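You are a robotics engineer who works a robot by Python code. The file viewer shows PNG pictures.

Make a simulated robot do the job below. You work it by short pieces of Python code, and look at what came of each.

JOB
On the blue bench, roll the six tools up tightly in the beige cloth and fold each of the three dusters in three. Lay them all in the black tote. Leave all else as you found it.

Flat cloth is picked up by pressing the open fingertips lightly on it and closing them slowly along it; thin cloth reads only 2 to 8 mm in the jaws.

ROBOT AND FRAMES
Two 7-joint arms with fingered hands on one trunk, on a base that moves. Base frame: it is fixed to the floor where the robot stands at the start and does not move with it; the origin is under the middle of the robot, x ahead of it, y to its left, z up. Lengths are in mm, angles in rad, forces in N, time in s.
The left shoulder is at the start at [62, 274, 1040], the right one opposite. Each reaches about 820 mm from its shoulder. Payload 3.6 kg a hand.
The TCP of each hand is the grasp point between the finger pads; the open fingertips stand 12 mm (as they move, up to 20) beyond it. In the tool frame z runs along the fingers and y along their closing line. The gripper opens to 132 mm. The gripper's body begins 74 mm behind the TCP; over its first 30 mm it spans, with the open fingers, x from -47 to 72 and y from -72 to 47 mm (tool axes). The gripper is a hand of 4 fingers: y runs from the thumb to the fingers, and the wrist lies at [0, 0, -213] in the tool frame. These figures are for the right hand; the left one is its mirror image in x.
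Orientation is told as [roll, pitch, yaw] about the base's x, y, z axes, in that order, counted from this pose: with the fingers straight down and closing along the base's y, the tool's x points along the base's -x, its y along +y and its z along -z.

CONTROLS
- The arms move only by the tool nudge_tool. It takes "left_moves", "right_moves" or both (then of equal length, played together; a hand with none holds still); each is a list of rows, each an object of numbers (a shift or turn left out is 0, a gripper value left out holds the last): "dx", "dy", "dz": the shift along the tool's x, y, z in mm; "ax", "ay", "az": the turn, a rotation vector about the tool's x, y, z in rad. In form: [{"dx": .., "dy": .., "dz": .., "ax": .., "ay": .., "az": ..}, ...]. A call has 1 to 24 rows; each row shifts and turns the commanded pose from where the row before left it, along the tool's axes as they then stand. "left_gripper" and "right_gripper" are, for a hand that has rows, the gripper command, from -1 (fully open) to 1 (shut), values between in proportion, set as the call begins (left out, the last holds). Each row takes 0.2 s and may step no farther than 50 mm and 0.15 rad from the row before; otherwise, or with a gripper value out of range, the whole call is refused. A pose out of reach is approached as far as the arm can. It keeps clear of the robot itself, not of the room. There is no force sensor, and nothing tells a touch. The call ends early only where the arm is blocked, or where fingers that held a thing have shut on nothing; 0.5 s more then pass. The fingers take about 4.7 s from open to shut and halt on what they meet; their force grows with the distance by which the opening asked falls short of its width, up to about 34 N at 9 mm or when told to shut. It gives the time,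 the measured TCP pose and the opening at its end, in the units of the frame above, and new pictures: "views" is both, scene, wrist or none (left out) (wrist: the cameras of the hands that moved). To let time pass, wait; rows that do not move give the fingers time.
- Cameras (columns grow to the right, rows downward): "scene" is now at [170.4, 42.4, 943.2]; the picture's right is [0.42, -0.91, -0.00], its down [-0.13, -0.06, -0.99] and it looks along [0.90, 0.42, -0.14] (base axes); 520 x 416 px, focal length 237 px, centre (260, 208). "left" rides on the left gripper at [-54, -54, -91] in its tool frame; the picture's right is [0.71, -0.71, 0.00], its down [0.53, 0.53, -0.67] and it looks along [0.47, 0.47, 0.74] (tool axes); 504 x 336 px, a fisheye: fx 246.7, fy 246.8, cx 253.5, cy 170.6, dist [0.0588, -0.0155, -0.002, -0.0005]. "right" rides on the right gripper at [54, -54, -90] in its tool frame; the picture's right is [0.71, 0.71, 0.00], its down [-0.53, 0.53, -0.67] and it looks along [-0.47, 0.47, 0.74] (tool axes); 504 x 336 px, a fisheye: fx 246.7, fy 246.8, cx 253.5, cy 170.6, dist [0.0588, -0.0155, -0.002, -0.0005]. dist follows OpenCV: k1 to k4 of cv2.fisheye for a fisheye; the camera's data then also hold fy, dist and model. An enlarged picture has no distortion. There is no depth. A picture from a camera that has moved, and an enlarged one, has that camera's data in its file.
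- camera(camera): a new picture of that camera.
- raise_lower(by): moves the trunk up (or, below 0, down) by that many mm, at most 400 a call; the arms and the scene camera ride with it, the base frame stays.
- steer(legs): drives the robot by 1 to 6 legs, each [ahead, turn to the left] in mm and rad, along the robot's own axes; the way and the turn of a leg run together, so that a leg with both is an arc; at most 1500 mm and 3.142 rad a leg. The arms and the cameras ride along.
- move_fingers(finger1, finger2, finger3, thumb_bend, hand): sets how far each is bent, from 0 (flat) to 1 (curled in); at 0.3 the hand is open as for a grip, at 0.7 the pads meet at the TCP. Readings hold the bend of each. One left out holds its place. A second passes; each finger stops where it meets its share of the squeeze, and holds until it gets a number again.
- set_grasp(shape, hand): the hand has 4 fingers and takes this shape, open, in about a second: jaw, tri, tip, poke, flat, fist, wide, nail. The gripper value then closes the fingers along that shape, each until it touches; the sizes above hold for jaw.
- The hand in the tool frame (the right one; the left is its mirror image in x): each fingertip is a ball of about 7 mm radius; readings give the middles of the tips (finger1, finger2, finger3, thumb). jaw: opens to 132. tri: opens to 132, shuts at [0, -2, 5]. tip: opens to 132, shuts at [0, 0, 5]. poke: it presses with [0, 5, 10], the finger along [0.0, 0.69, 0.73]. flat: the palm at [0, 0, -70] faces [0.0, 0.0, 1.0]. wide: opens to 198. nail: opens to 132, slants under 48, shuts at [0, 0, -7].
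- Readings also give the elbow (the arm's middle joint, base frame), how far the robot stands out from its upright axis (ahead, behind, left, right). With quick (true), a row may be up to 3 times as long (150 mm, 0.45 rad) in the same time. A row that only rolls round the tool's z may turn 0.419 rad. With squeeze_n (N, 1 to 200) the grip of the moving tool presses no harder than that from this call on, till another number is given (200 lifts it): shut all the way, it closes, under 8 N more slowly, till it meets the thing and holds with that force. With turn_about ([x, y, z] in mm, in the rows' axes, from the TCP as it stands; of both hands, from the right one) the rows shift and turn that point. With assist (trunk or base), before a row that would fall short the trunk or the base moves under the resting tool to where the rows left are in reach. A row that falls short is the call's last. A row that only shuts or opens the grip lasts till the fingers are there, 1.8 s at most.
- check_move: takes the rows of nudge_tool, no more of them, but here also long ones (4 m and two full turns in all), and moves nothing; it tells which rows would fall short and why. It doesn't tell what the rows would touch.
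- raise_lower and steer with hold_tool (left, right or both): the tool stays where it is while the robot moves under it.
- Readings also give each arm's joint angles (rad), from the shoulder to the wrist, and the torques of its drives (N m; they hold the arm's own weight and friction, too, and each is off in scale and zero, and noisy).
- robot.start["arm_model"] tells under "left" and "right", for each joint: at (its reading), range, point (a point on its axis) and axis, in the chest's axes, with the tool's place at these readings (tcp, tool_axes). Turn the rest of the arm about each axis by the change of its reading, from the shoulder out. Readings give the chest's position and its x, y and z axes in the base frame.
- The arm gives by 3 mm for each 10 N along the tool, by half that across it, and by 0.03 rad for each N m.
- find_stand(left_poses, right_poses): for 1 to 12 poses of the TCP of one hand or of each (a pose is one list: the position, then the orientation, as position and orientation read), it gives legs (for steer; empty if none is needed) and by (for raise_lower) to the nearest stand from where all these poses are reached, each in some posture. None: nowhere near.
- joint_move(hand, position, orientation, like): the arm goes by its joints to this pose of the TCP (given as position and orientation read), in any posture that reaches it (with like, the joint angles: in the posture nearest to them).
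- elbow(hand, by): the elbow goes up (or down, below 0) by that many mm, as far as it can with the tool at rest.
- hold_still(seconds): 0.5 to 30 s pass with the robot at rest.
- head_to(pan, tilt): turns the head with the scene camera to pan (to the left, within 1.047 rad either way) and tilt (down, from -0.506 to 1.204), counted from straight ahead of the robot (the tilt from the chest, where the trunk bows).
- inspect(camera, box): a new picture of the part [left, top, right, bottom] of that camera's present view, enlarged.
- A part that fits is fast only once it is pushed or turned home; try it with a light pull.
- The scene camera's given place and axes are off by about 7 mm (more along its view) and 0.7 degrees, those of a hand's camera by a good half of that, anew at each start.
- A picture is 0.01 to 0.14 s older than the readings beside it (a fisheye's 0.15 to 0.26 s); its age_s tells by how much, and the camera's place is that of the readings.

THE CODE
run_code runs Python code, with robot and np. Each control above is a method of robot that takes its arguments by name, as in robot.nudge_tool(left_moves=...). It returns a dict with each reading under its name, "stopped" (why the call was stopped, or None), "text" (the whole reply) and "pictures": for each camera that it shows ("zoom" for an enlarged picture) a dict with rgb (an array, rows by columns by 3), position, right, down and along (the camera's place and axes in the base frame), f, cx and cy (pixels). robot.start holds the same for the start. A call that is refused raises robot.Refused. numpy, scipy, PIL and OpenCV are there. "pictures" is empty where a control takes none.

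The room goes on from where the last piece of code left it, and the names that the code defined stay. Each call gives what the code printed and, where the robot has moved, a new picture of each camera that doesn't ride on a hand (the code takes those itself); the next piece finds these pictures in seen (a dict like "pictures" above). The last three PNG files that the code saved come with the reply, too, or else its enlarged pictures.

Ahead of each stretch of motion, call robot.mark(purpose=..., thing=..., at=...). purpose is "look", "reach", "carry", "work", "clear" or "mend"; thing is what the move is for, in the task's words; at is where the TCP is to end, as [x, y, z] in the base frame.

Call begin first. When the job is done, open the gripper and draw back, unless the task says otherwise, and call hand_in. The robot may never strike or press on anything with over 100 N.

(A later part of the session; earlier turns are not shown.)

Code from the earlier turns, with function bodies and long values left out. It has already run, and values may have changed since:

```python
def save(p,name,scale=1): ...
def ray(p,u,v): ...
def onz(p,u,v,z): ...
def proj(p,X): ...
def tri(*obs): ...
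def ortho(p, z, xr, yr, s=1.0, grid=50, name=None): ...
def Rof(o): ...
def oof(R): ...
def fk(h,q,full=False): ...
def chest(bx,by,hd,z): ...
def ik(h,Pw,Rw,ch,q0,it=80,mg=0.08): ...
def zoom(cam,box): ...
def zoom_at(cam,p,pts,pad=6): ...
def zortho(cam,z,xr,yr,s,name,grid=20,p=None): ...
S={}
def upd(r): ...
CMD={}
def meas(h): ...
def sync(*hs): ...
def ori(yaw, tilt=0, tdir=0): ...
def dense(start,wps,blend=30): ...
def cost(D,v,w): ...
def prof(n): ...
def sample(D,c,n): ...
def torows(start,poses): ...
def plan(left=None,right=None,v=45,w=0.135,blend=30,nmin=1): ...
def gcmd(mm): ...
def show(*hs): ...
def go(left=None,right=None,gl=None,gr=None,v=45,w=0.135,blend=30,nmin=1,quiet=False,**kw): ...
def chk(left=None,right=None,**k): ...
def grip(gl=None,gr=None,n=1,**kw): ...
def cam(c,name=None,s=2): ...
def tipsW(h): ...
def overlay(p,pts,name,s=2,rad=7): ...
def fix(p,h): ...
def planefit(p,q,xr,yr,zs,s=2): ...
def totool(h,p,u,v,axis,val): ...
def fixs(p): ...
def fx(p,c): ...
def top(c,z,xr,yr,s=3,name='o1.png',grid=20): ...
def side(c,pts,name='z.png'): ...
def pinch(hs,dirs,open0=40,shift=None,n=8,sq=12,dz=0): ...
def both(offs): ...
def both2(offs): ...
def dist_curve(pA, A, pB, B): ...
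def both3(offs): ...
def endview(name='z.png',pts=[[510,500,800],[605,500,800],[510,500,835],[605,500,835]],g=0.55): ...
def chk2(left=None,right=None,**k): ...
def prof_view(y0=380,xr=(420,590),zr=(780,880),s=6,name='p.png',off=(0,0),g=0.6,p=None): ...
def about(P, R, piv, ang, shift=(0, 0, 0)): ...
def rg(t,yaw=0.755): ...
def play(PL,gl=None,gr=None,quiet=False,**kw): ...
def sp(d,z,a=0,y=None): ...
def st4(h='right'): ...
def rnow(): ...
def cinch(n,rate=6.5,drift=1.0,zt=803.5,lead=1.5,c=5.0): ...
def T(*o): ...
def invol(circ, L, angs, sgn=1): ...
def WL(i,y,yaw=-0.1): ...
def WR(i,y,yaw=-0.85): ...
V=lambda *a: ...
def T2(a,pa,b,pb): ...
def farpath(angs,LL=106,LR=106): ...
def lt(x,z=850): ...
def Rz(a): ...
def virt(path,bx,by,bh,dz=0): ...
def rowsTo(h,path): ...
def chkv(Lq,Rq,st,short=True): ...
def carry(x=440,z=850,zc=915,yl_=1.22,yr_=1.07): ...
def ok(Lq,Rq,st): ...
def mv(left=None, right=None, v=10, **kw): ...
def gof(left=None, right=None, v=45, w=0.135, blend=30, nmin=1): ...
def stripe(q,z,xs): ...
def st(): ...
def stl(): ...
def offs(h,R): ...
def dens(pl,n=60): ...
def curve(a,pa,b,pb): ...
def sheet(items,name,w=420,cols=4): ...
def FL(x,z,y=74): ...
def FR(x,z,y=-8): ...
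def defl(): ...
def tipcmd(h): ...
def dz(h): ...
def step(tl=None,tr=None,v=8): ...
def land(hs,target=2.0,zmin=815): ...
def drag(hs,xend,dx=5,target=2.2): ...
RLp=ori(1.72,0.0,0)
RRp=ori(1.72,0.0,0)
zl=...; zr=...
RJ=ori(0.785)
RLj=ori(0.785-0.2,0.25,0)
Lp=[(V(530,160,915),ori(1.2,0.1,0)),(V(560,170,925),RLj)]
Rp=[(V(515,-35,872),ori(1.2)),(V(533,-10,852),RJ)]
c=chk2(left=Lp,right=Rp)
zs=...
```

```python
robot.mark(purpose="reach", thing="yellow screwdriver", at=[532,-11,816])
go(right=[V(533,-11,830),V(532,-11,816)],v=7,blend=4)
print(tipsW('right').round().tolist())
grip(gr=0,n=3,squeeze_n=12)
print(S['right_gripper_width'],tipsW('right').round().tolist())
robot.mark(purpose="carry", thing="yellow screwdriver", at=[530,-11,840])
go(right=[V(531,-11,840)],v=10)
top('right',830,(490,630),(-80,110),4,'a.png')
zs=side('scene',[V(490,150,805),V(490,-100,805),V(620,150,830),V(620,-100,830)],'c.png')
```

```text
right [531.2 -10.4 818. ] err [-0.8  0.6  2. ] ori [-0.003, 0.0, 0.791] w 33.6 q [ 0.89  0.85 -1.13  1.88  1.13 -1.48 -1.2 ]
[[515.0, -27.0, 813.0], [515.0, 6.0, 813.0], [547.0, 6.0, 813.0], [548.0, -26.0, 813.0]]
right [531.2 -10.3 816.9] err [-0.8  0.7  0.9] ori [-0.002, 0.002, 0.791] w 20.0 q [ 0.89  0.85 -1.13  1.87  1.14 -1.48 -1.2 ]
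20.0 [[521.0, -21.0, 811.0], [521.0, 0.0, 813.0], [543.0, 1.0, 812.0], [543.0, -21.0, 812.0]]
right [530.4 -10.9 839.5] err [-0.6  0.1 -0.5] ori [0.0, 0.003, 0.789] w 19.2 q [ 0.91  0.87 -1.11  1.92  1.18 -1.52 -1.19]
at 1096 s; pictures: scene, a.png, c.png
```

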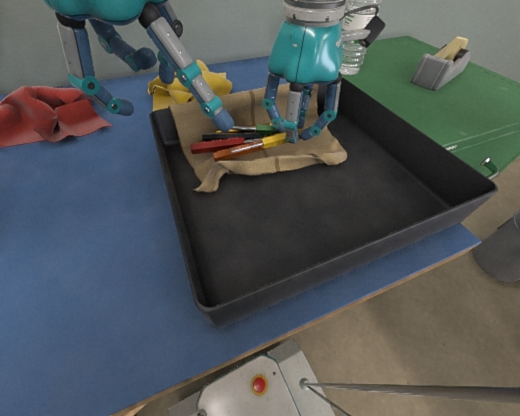

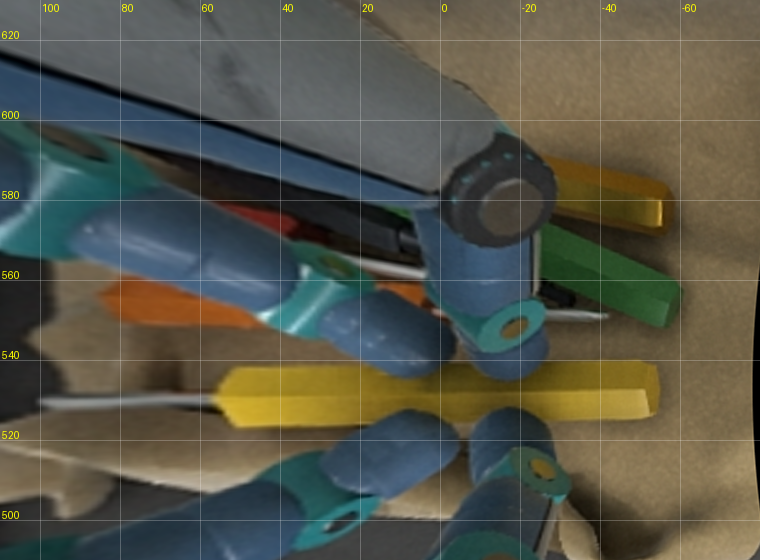

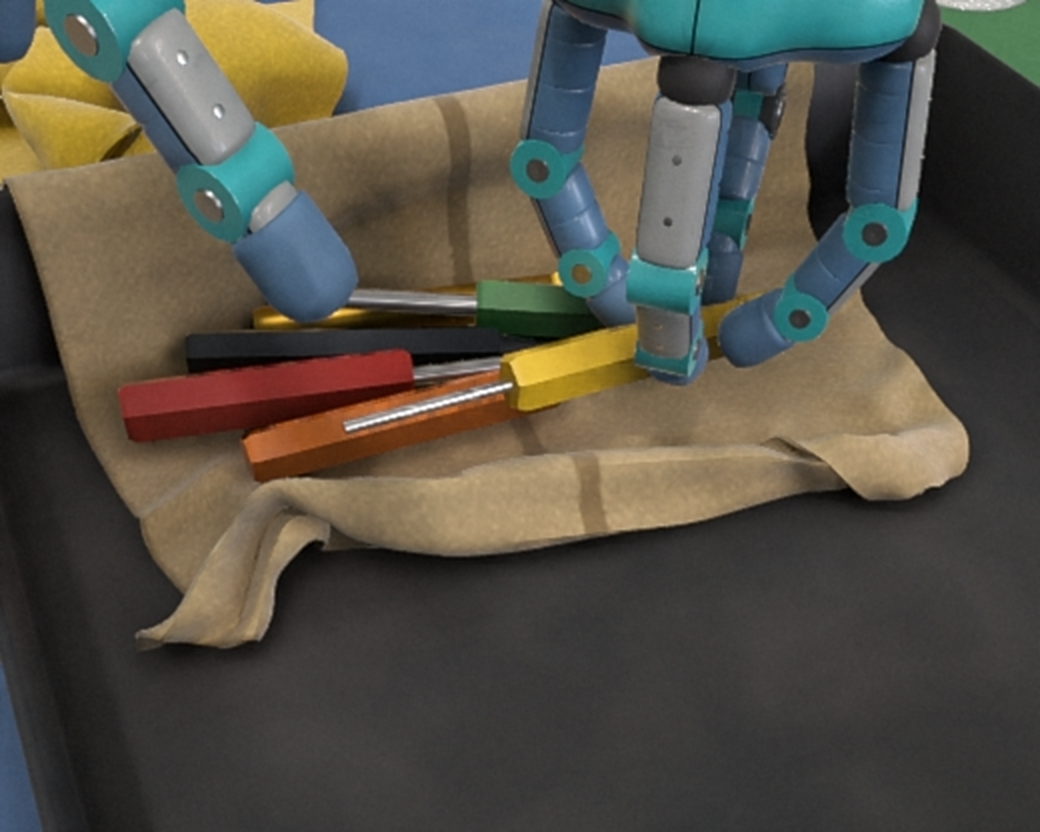

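```python
RLj=ori(0.785-0.14,0.22,0)
robot.mark(purpose="reach", thing="red screwdriver", at=[581,98,850])
upd(robot.set_grasp(shape='jaw',hand='left'))
Lp=[(V(575,130,900),RLj),(V(581,98,852),RLj)]; Rp=[V(505,-40,868),V(490,-62,872)]
c=chk2(left=Lp,right=Rp); print(c)
if c.startswith('every'):
    go(left=Lp,right=Rp,gl=36,gr=0,v=12,w=0.09,nmin=18)
    print(S['left_gripper_width'],tipsW('left').round().tolist())
    top('left',812,(520,650),(-20,170),5,'a.png'); top('right',812,(500,640),(-80,160),4,'b.png')
    zs=side('scene',[V(490,150,805),V(490,-100,805),V(620,150,830),V(620,-100,830)],'c.png')
```

```text
every row is in reach
left [580.   96.6 852.7] err [-1.  -1.4  0.7] ori [-0.138, -0.177, 0.651] w 35.8 q [ 1.41 -0.04 -1.4   1.08 -2.    1.35  0.49]
right [489.1 -62.1 871.7] err [-0.9 -0.1 -0.3] ori [0.004, 0.003, 0.789] w 18.6 q [ 0.85  1.1  -1.04  2.14  1.25 -1.52 -1.18]
35.8 [[601.0, 112.0, 852.0], [567.0, 117.0, 845.0], [562.0, 82.0, 844.0], [596.0, 77.0, 852.0]]
at 1101 s; pictures: scene, a.png, b.png, c.png
```

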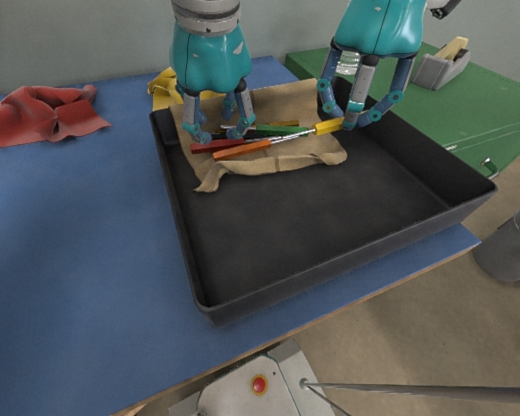

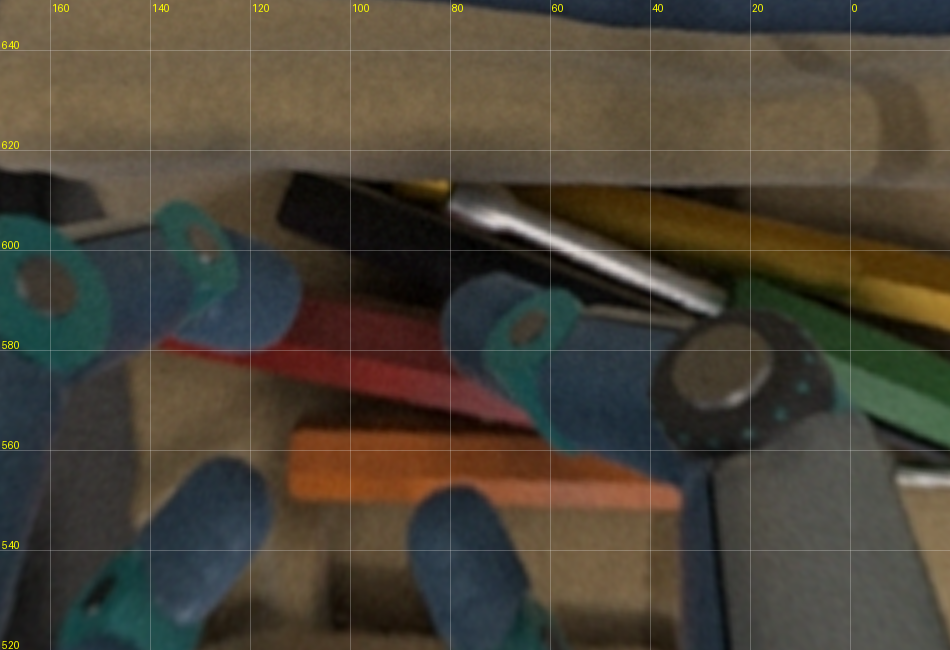

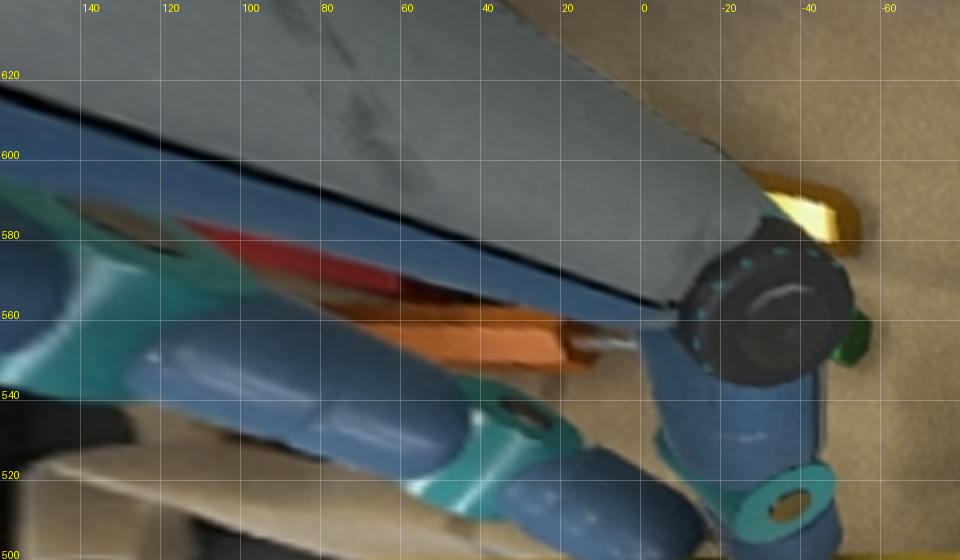

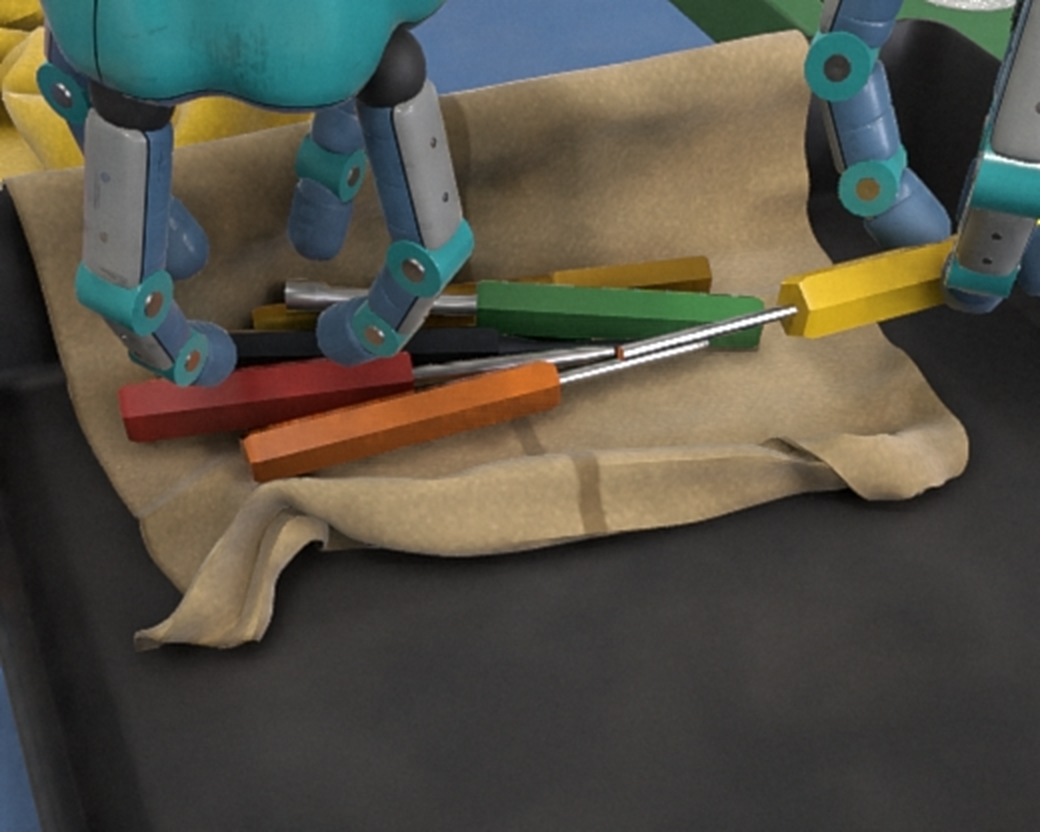

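```python
robot.mark(purpose="reach", thing="red screwdriver", at=[581,113,820])
go(left=[V(581,113,838),V(581,113,820.5)],gl=29,v=6,blend=4)
print(tipsW('left').round().tolist())
grip(gl=0,n=3,squeeze_n=14)
print(S['left_gripper_width'],tipsW('left').round().tolist())
robot.mark(purpose="carry", thing="red screwdriver", at=[575,110,850])
go(left=[V(580,113,835),V(570,110,852)],v=9)
top('left',812,(520,650),(-20,170),5,'a.png')
zs=side('scene',[V(490,150,805),V(490,-100,805),V(620,150,830),V(620,-100,830)],'c.png')
```

```text
left [581.9 111.4 824.5] err [ 0.9 -1.6  4. ] ori [-0.14, -0.175, 0.651] w 28.0 q [ 1.35 -0.01 -1.44  1.09 -2.03  1.3   0.49]
[[599.0, 123.0, 823.0], [571.0, 128.0, 816.0], [567.0, 99.0, 816.0], [595.0, 94.0, 822.0]]
left [581.6 111.3 822.9] err [ 0.6 -1.7  2.4] ori [-0.14, -0.177, 0.651] w 20.6 q [ 1.35 -0.01 -1.44  1.09 -2.04  1.3   0.5 ]
20.6 [[595.0, 122.0, 822.0], [575.0, 123.0, 816.0], [570.0, 102.0, 816.0], [591.0, 98.0, 821.0]]
left [570.1 108.8 852.8] err [ 0.1 -1.2  0.8] ori [-0.138, -0.178, 0.651] w 20.4 q [ 1.4   0.02 -1.42  1.19 -2.01  1.37  0.55]
at 1106 s; pictures: scene, a.png, c.png
```

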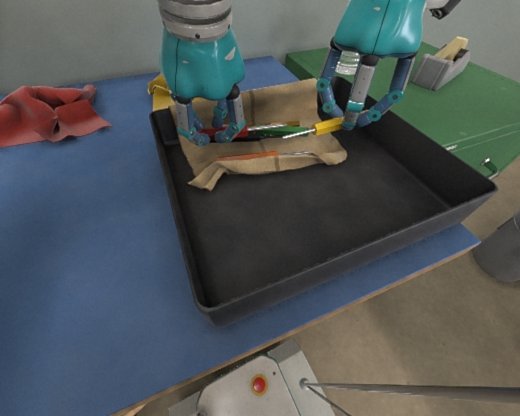

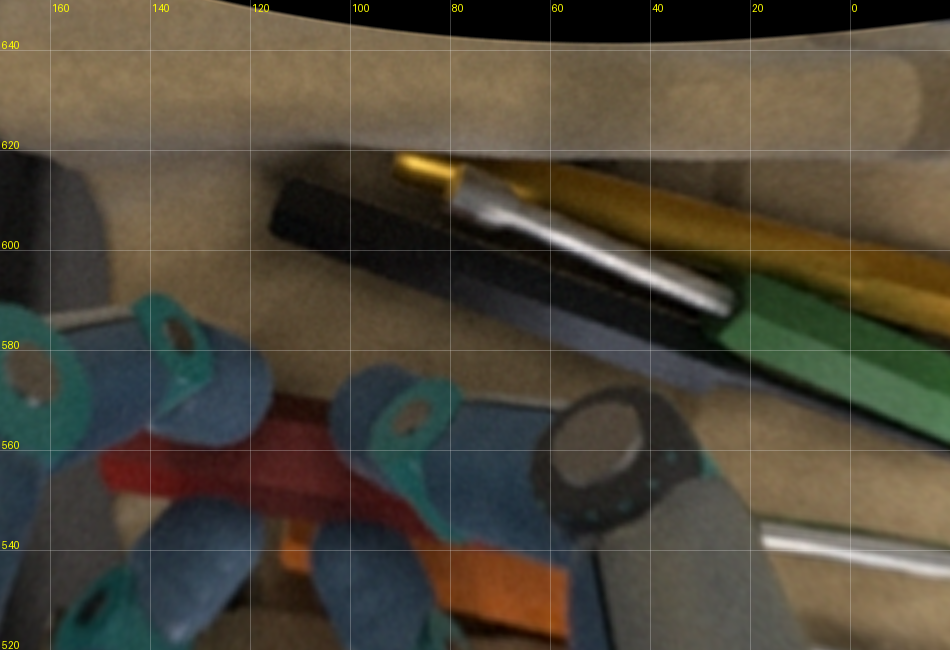

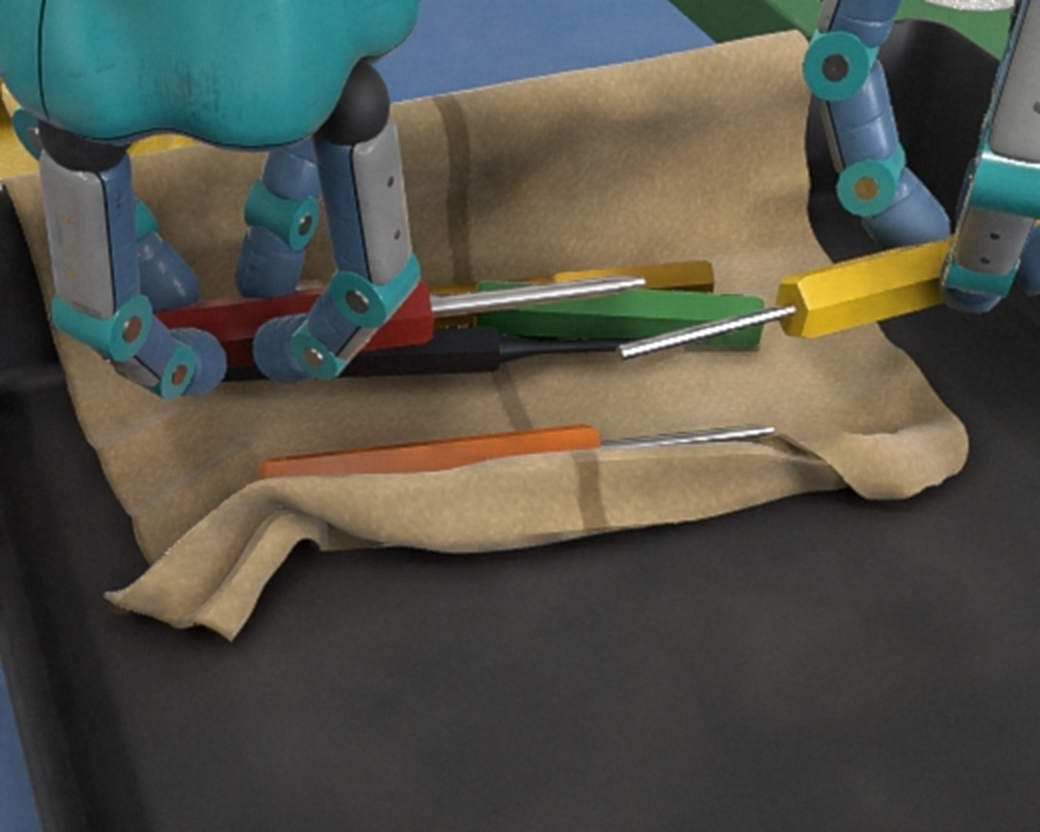

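```python
robot.mark(purpose="work", thing="tools on the beige cloth", at=[557,-25,818])
go(left=[V(560,130,885),V(550,190,905)],right=[V(505,-50,865),V(530,-30,845)],v=25,blend=10)
go(right=[V(536,-25,830),V(536,-25,818),V(558,-25,818)],v=5,blend=4)
top('left',812,(490,640),(-80,160),4,'b.png')
zs=side('scene',[V(490,150,805),V(490,-100,805),V(620,150,830),V(620,-100,830)],'c.png')
```

```text
left [550.1 189.3 904.3] err [ 0.1 -0.7 -0.7] ori [-0.14, -0.178, 0.651] w 20.4 q [ 1.39  0.33 -1.35  1.66 -1.99  1.5   0.67]
right [529.4 -29.9 844.5] err [-0.6  0.1 -0.5] ori [0.0, 0.003, 0.789] w 18.6 q [ 0.9   0.93 -1.09  1.94  1.2  -1.51 -1.22]
right [556.7 -24.6 818.1] err [-1.3  0.4  0.1] ori [-0.002, 0.005, 0.789] w 18.8 q [ 0.91  0.85 -1.12  1.78  1.17 -1.47 -1.3 ]
at 1112 s; pictures: scene, b.png, c.png
```

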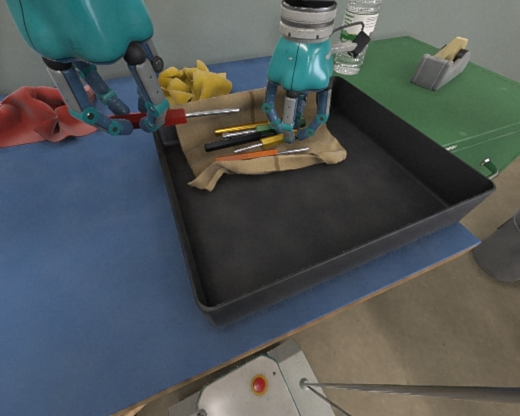

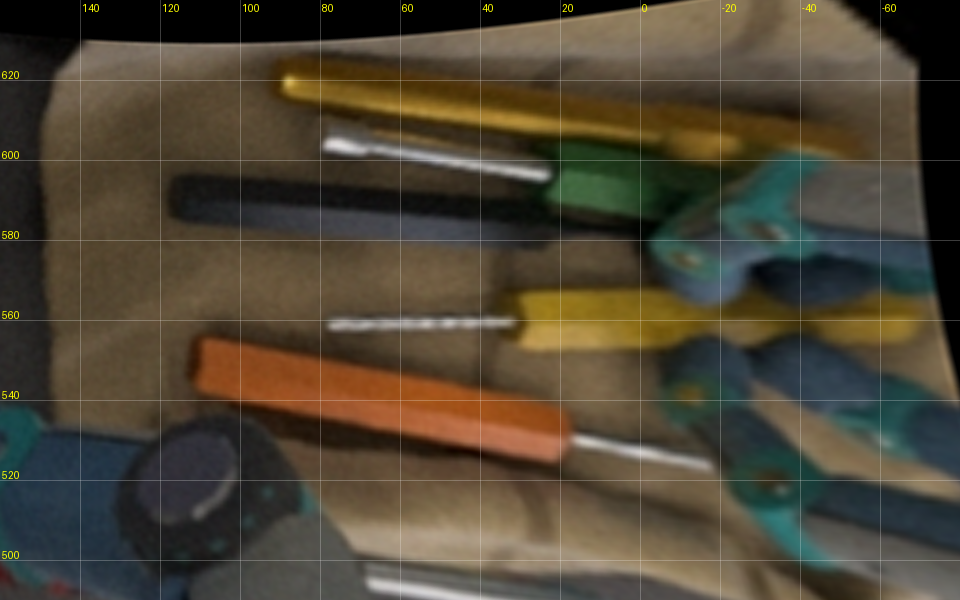

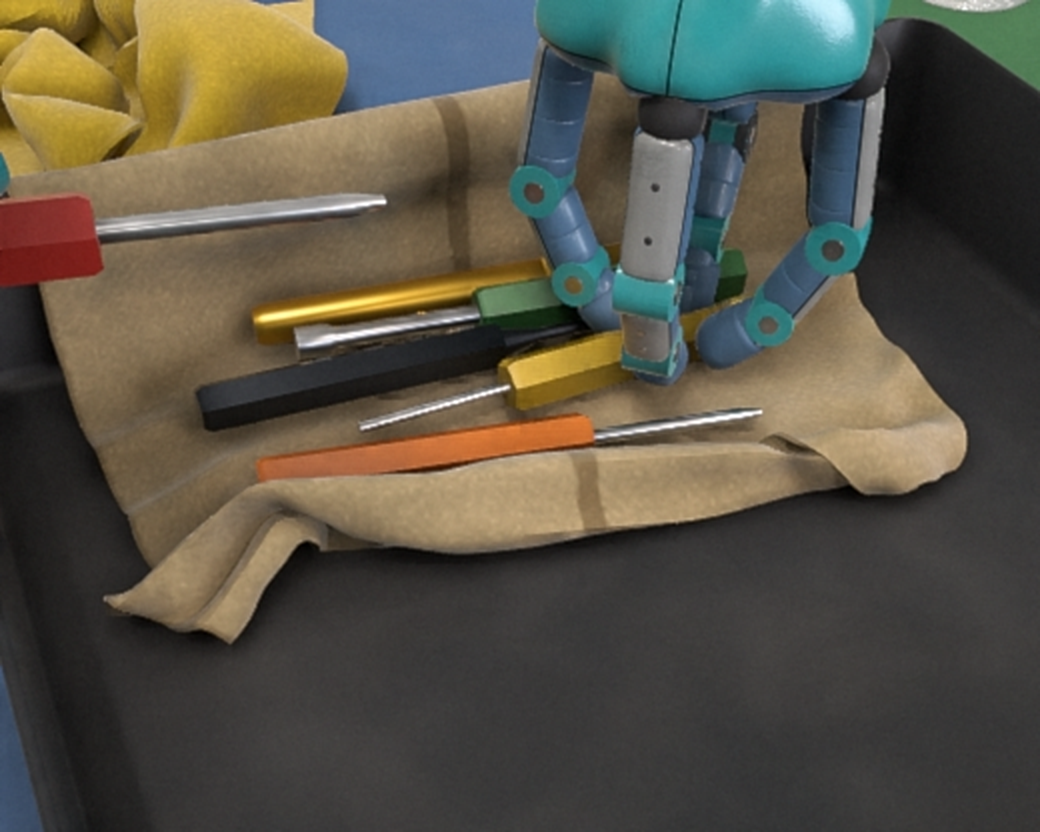

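```python
robot.mark(purpose="carry", thing="yellow screwdriver", at=[555,-23,817])
go(right=[V(555,-23,817)],v=5,quiet=True)
grip(gr=25,n=2,quiet=True)
robot.mark(purpose="work", thing="yellow screwdriver", at=[541,-18,818])
go(right=[V(555,-23,836),V(526,-18,836),V(526,-18,818)],v=9,blend=4,quiet=True)
zs=side('scene',[V(490,150,805),V(490,-100,805),V(620,150,830),V(620,-100,830)],'c.png')
top('left',812,(490,640),(-80,160),4,'b.png')
```

```text
at 1116 s; pictures: scene, c.png, b.png
```

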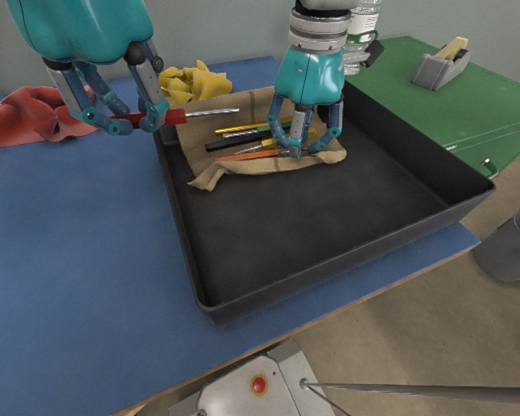

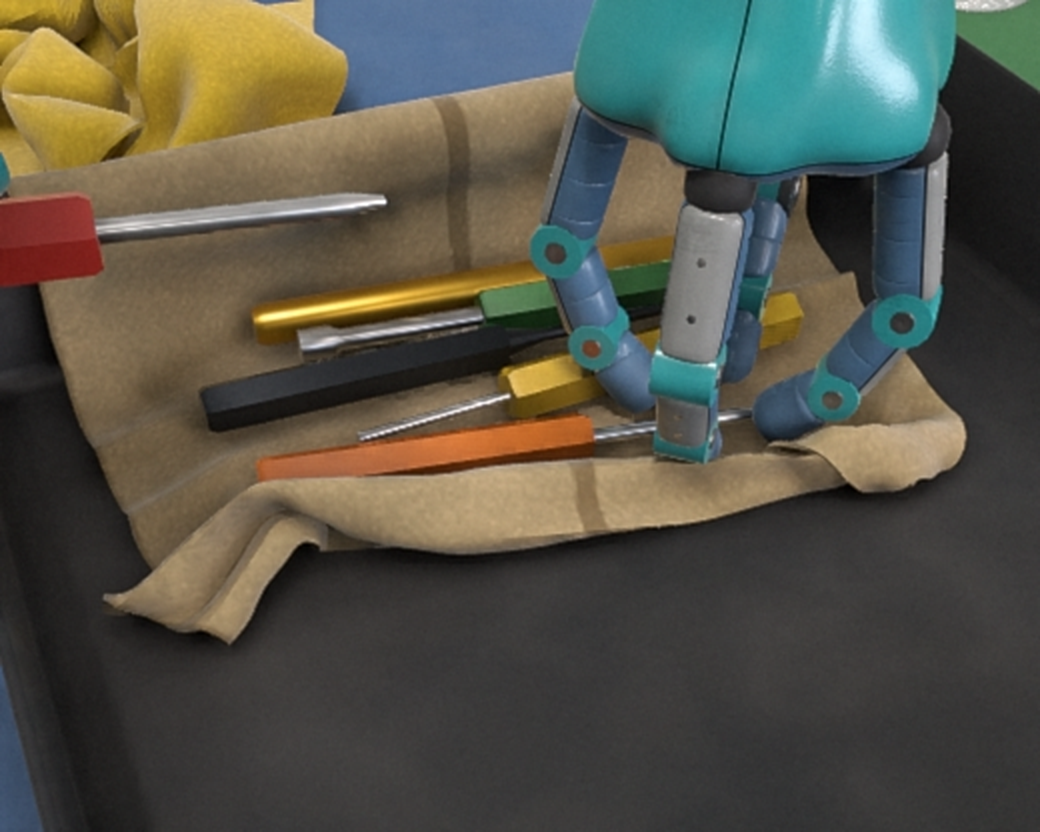

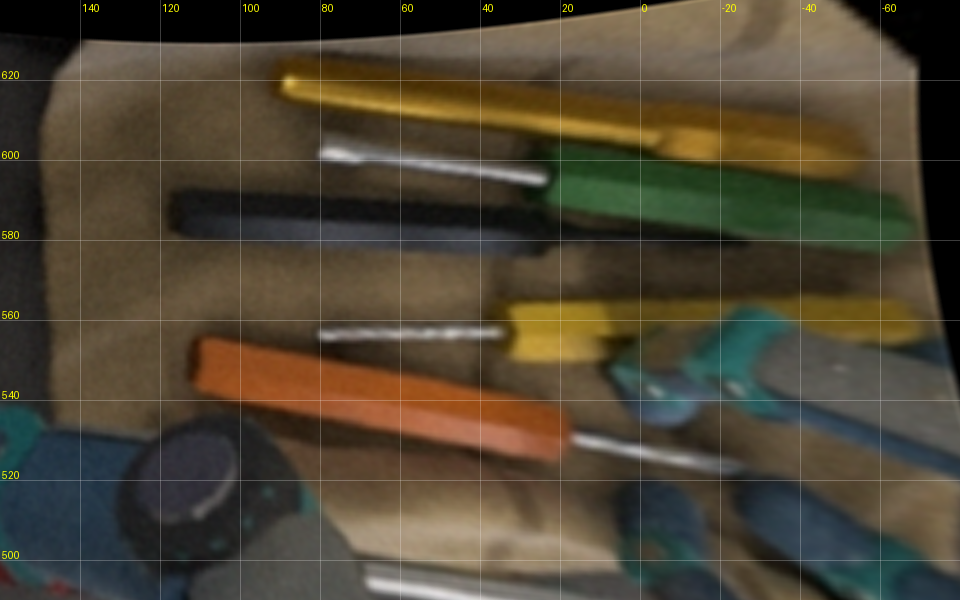

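```python
go(right=[V(543,-18,818)],v=4,quiet=True)
robot.mark(purpose="reach", thing="orange screwdriver", at=[540,50,845])
go(right=[V(540,-18,828),V(538,-5,845),V(538,48,848)],gr=33,v=14,blend=6)
top('right',812,(490,640),(-80,160),4,'a.png'); top('left',812,(490,640),(-80,160),4,'b.png')
zs=side('scene',[V(490,150,805),V(490,-100,805),V(620,150,830),V(620,-100,830)],'c.png')
```

```text
right [537.1  48.2 847.6] err [-0.9  0.2 -0.4] ori [0.0, 0.003, 0.789] w 32.0 q [ 0.99  0.71 -1.13  1.84  1.17 -1.58 -1.1 ]
at 1120 s; pictures: scene, a.png, b.png, c.png
```

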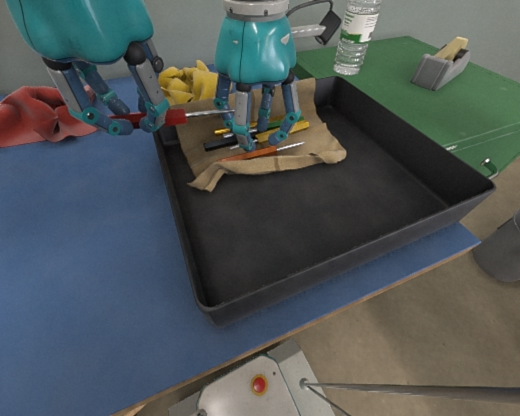

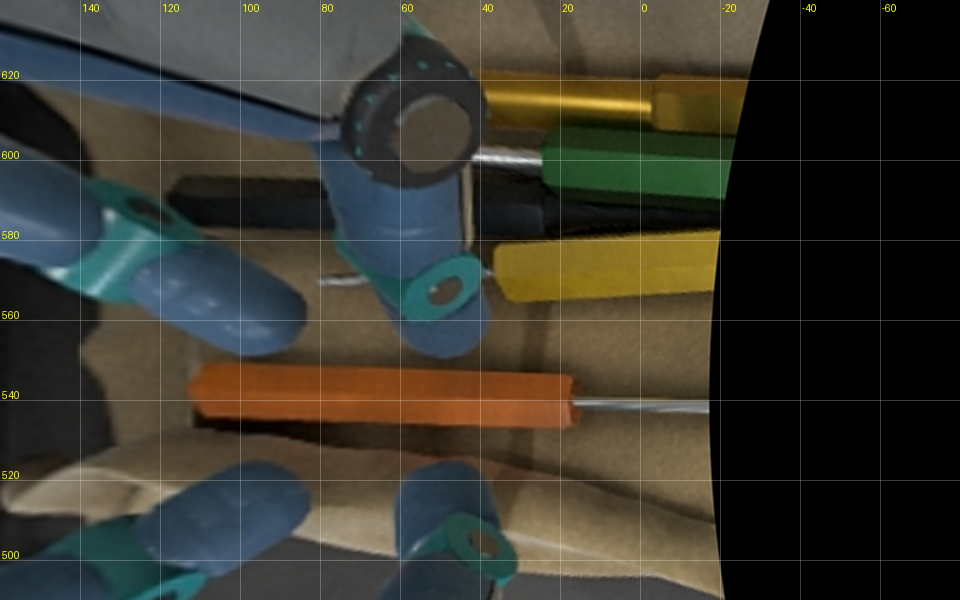

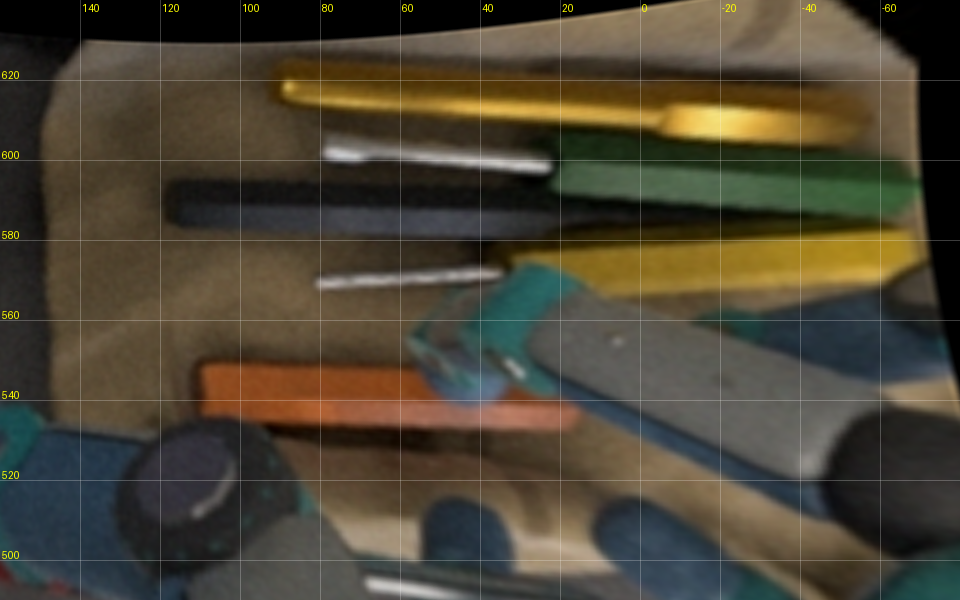

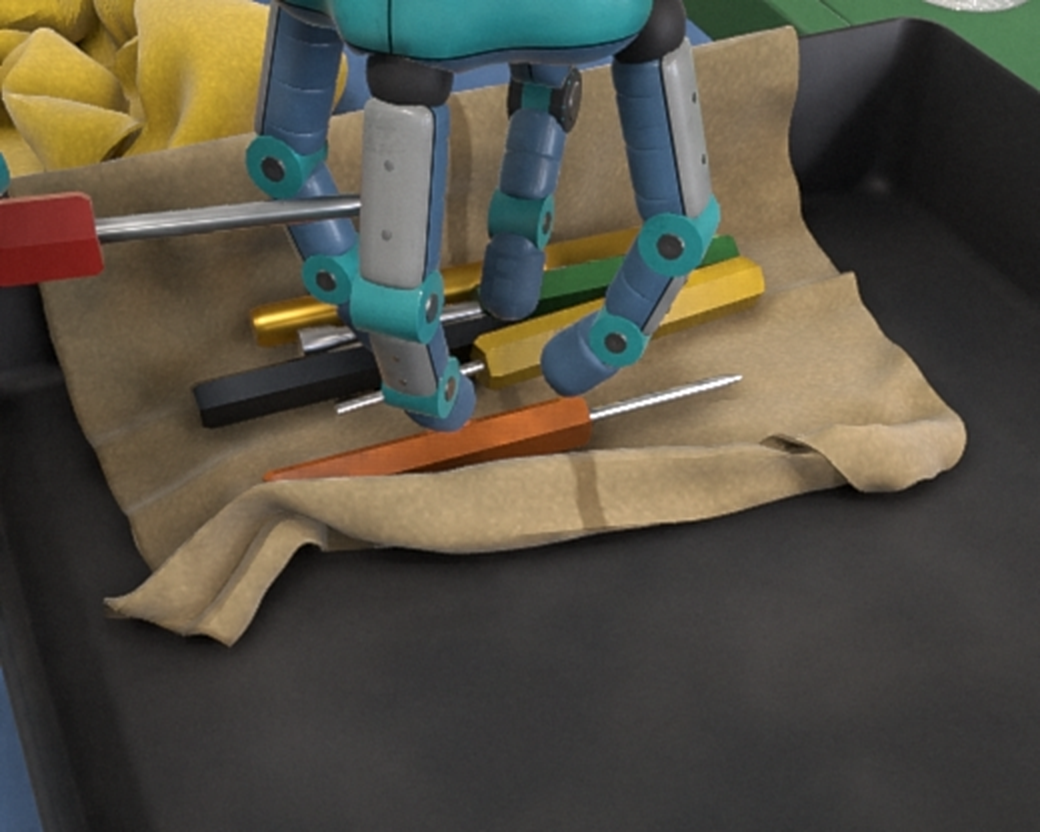

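```python
robot.mark(purpose="reach", thing="orange screwdriver", at=[543,40,817])
go(right=[V(543,40,835),V(543,40,816.5)],gr=27,v=7,blend=4)
grip(gr=0,n=3,squeeze_n=12)
print(S['right_gripper_width'],tipsW('right').round().tolist())
robot.mark(purpose="carry", thing="orange screwdriver", at=[520,-50,865])
go(right=[V(543,40,838)],v=10,quiet=True)
zs=side('scene',[V(490,150,805),V(490,-100,805),V(620,150,830),V(620,-100,830)],'c.png')
top('left',833,(490,640),(-80,160),4,'b.png'); top('left',898,(480,620),(40,240),4,'a.png')
```

```text
right [541.9  40.1 815.8] err [-1.1  0.1 -0.7] ori [-0.002, 0.002, 0.789] w 27.4 q [ 0.95  0.7  -1.16  1.78  1.12 -1.51 -1.15]
right [541.9  40.4 816.6] err [-1.1  0.4  0.1] ori [-0.002, 0.002, 0.789] w 20.0 q [ 0.95  0.7  -1.16  1.78  1.12 -1.52 -1.15]
20.0 [[532.0, 30.0, 813.0], [532.0, 50.0, 813.0], [552.0, 51.0, 812.0], [552.0, 30.0, 813.0]]
at 1124 s; pictures: scene, c.png, b.png, a.png
```

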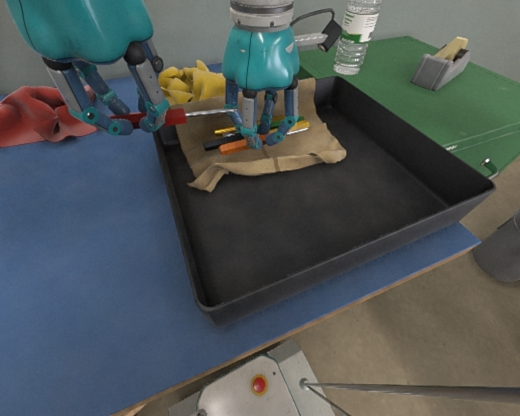

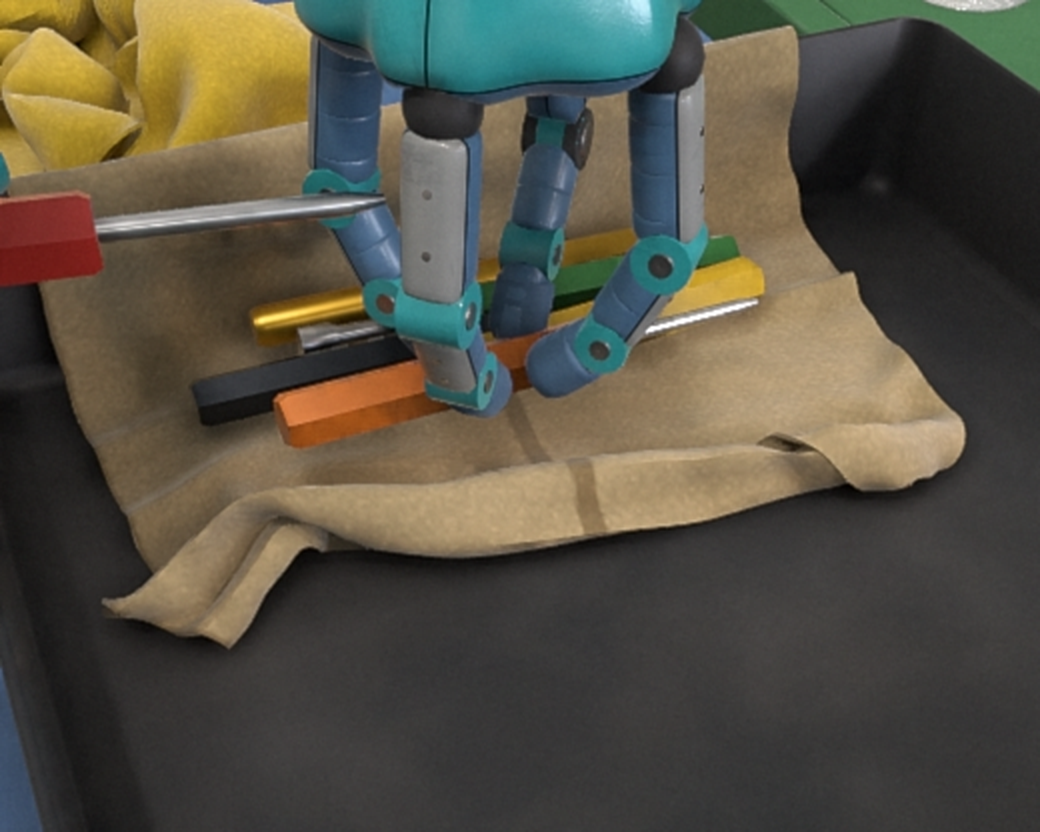

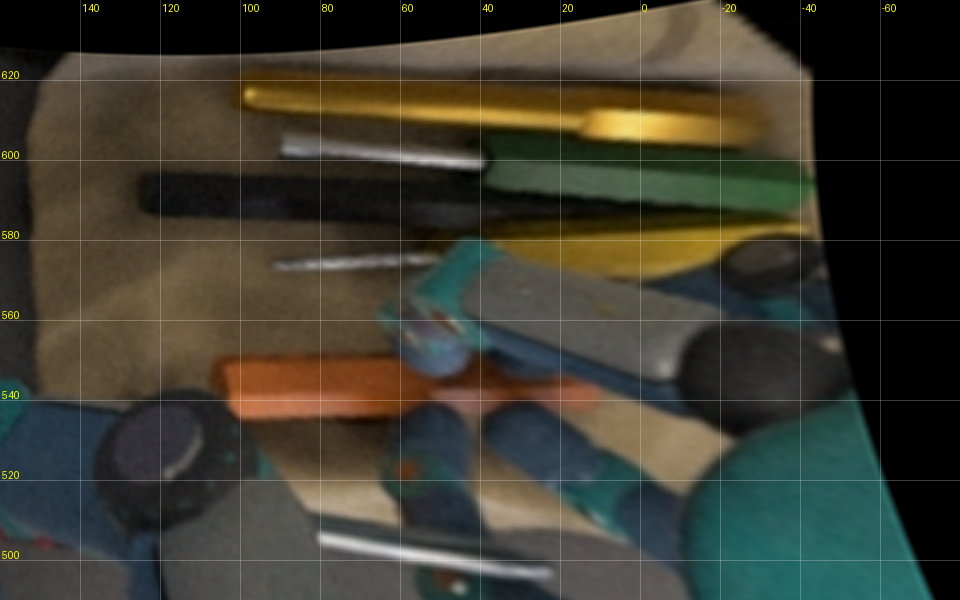

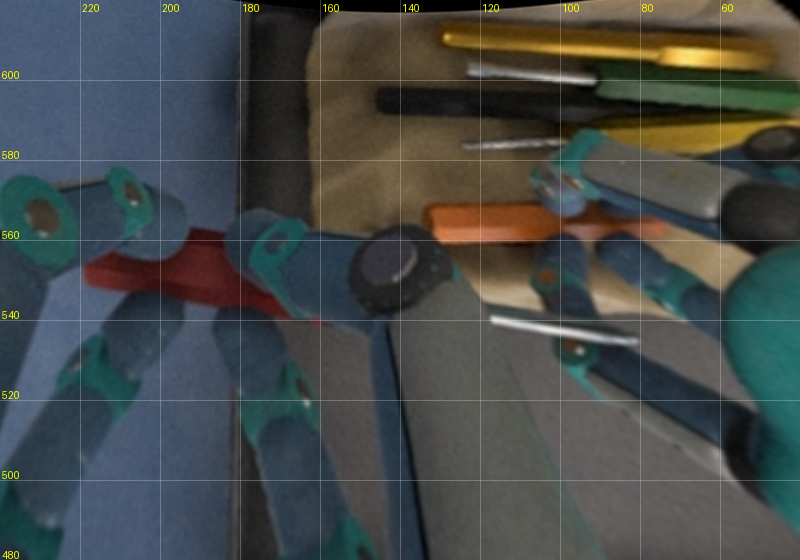

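```python
from scipy.spatial.transform import Rotation as _R
RLr=_R.from_rotvec([-0.08,0,0]).as_matrix()@ori(0.87,0.22,0)
robot.mark(purpose="carry", thing="red screwdriver", at=[572,94,829])
go(right=[V(535,10,860),V(515,-65,872)],left=[V(550,190,905),(V(556,160,895),RLr)],v=25,blend=10,quiet=True)
go(left=[V(568,100,865),V(571.5,94,838)],v=15,blend=10)
top('left',826,(500,640),(-60,160),4,'a.png'); top('right',826,(500,640),(-80,160),4,'b.png')
zs=side('scene',[V(490,150,805),V(490,-100,805),V(620,150,830),V(620,-100,830)],'c.png')
```

```text
left [570.8  92.1 837.8] err [-0.7 -1.9 -0.2] ori [-0.227, -0.077, 0.887] w 19.6 q [ 1.32 -0.   -1.37  1.16 -2.09  1.31  0.76]
at 1128 s; pictures: scene, a.png, b.png, c.png
```

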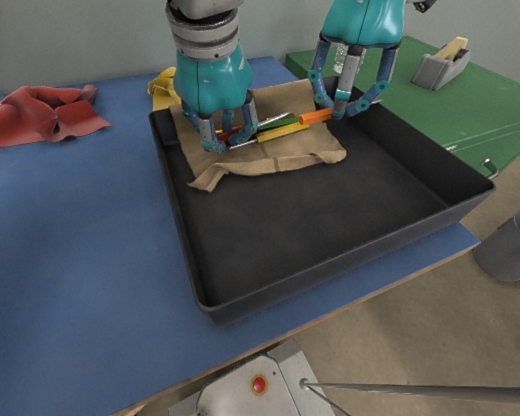

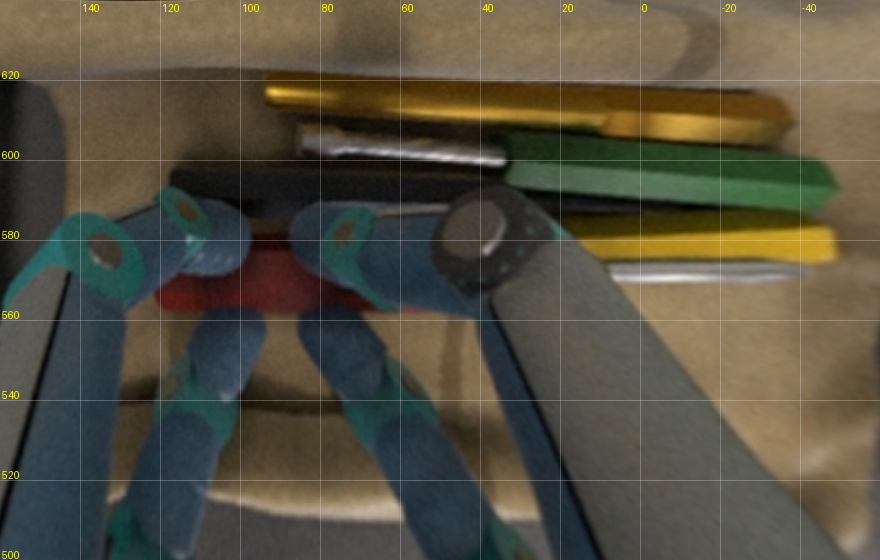

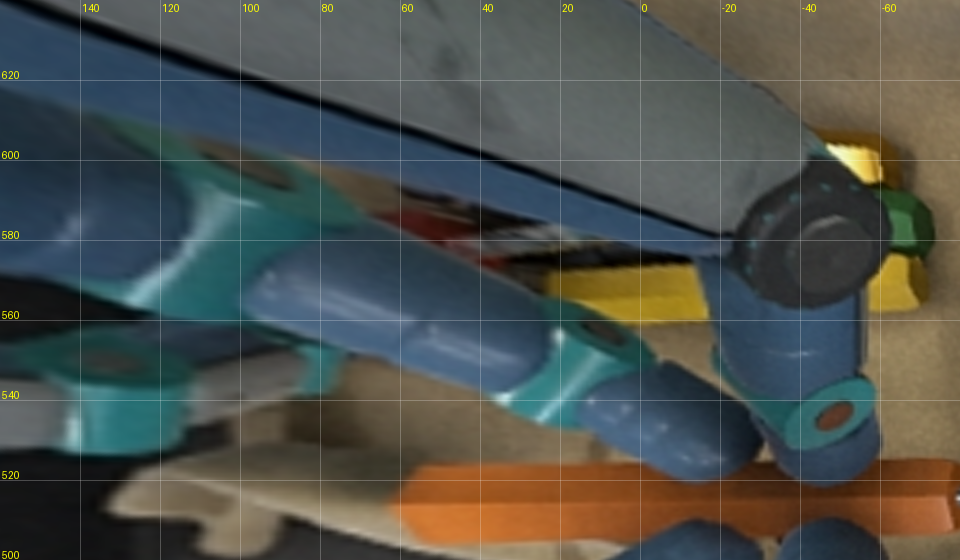

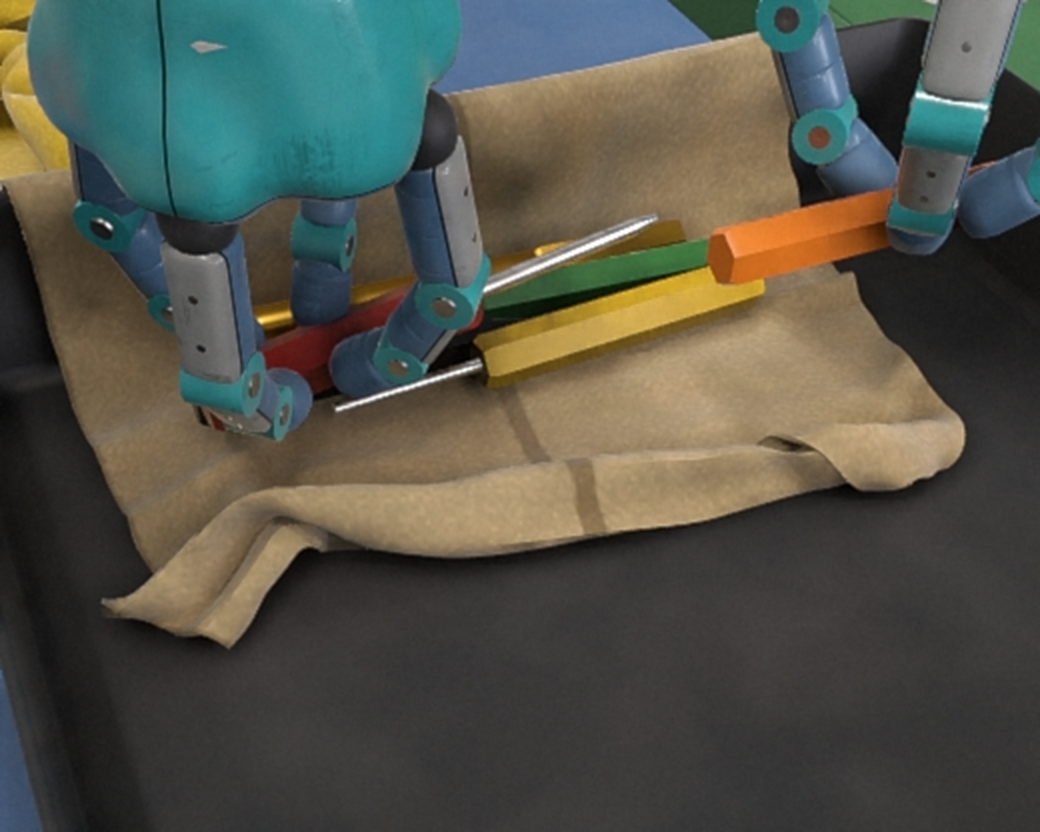

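```python
RLr2=_R.from_rotvec([-0.08,0,0]).as_matrix()@ori(0.90,0.22,0)
go(left=[(V(574,94,829),RLr2)],v=4)
grip(gl=27,n=3,quiet=True)
robot.mark(purpose="clear", thing="red screwdriver", at=[545,185,900])
go(left=[V(572,94,850),V(562,120,885),(V(545,185,900),ori(0.9,0.1,0))],v=16,blend=10,quiet=True)
top('left',814,(500,640),(-80,160),4,'a.png')
zs=side('scene',[V(490,150,805),V(490,-100,805),V(620,150,830),V(620,-100,830)],'c.png')
```

```text
left [573.6  92.3 829.7] err [-0.4 -1.7  0.7] ori [-0.225, -0.068, 0.913] w 19.6 q [ 1.31 -0.02 -1.37  1.12 -2.09  1.29  0.77]
at 1134 s; pictures: scene, a.png, c.png
```

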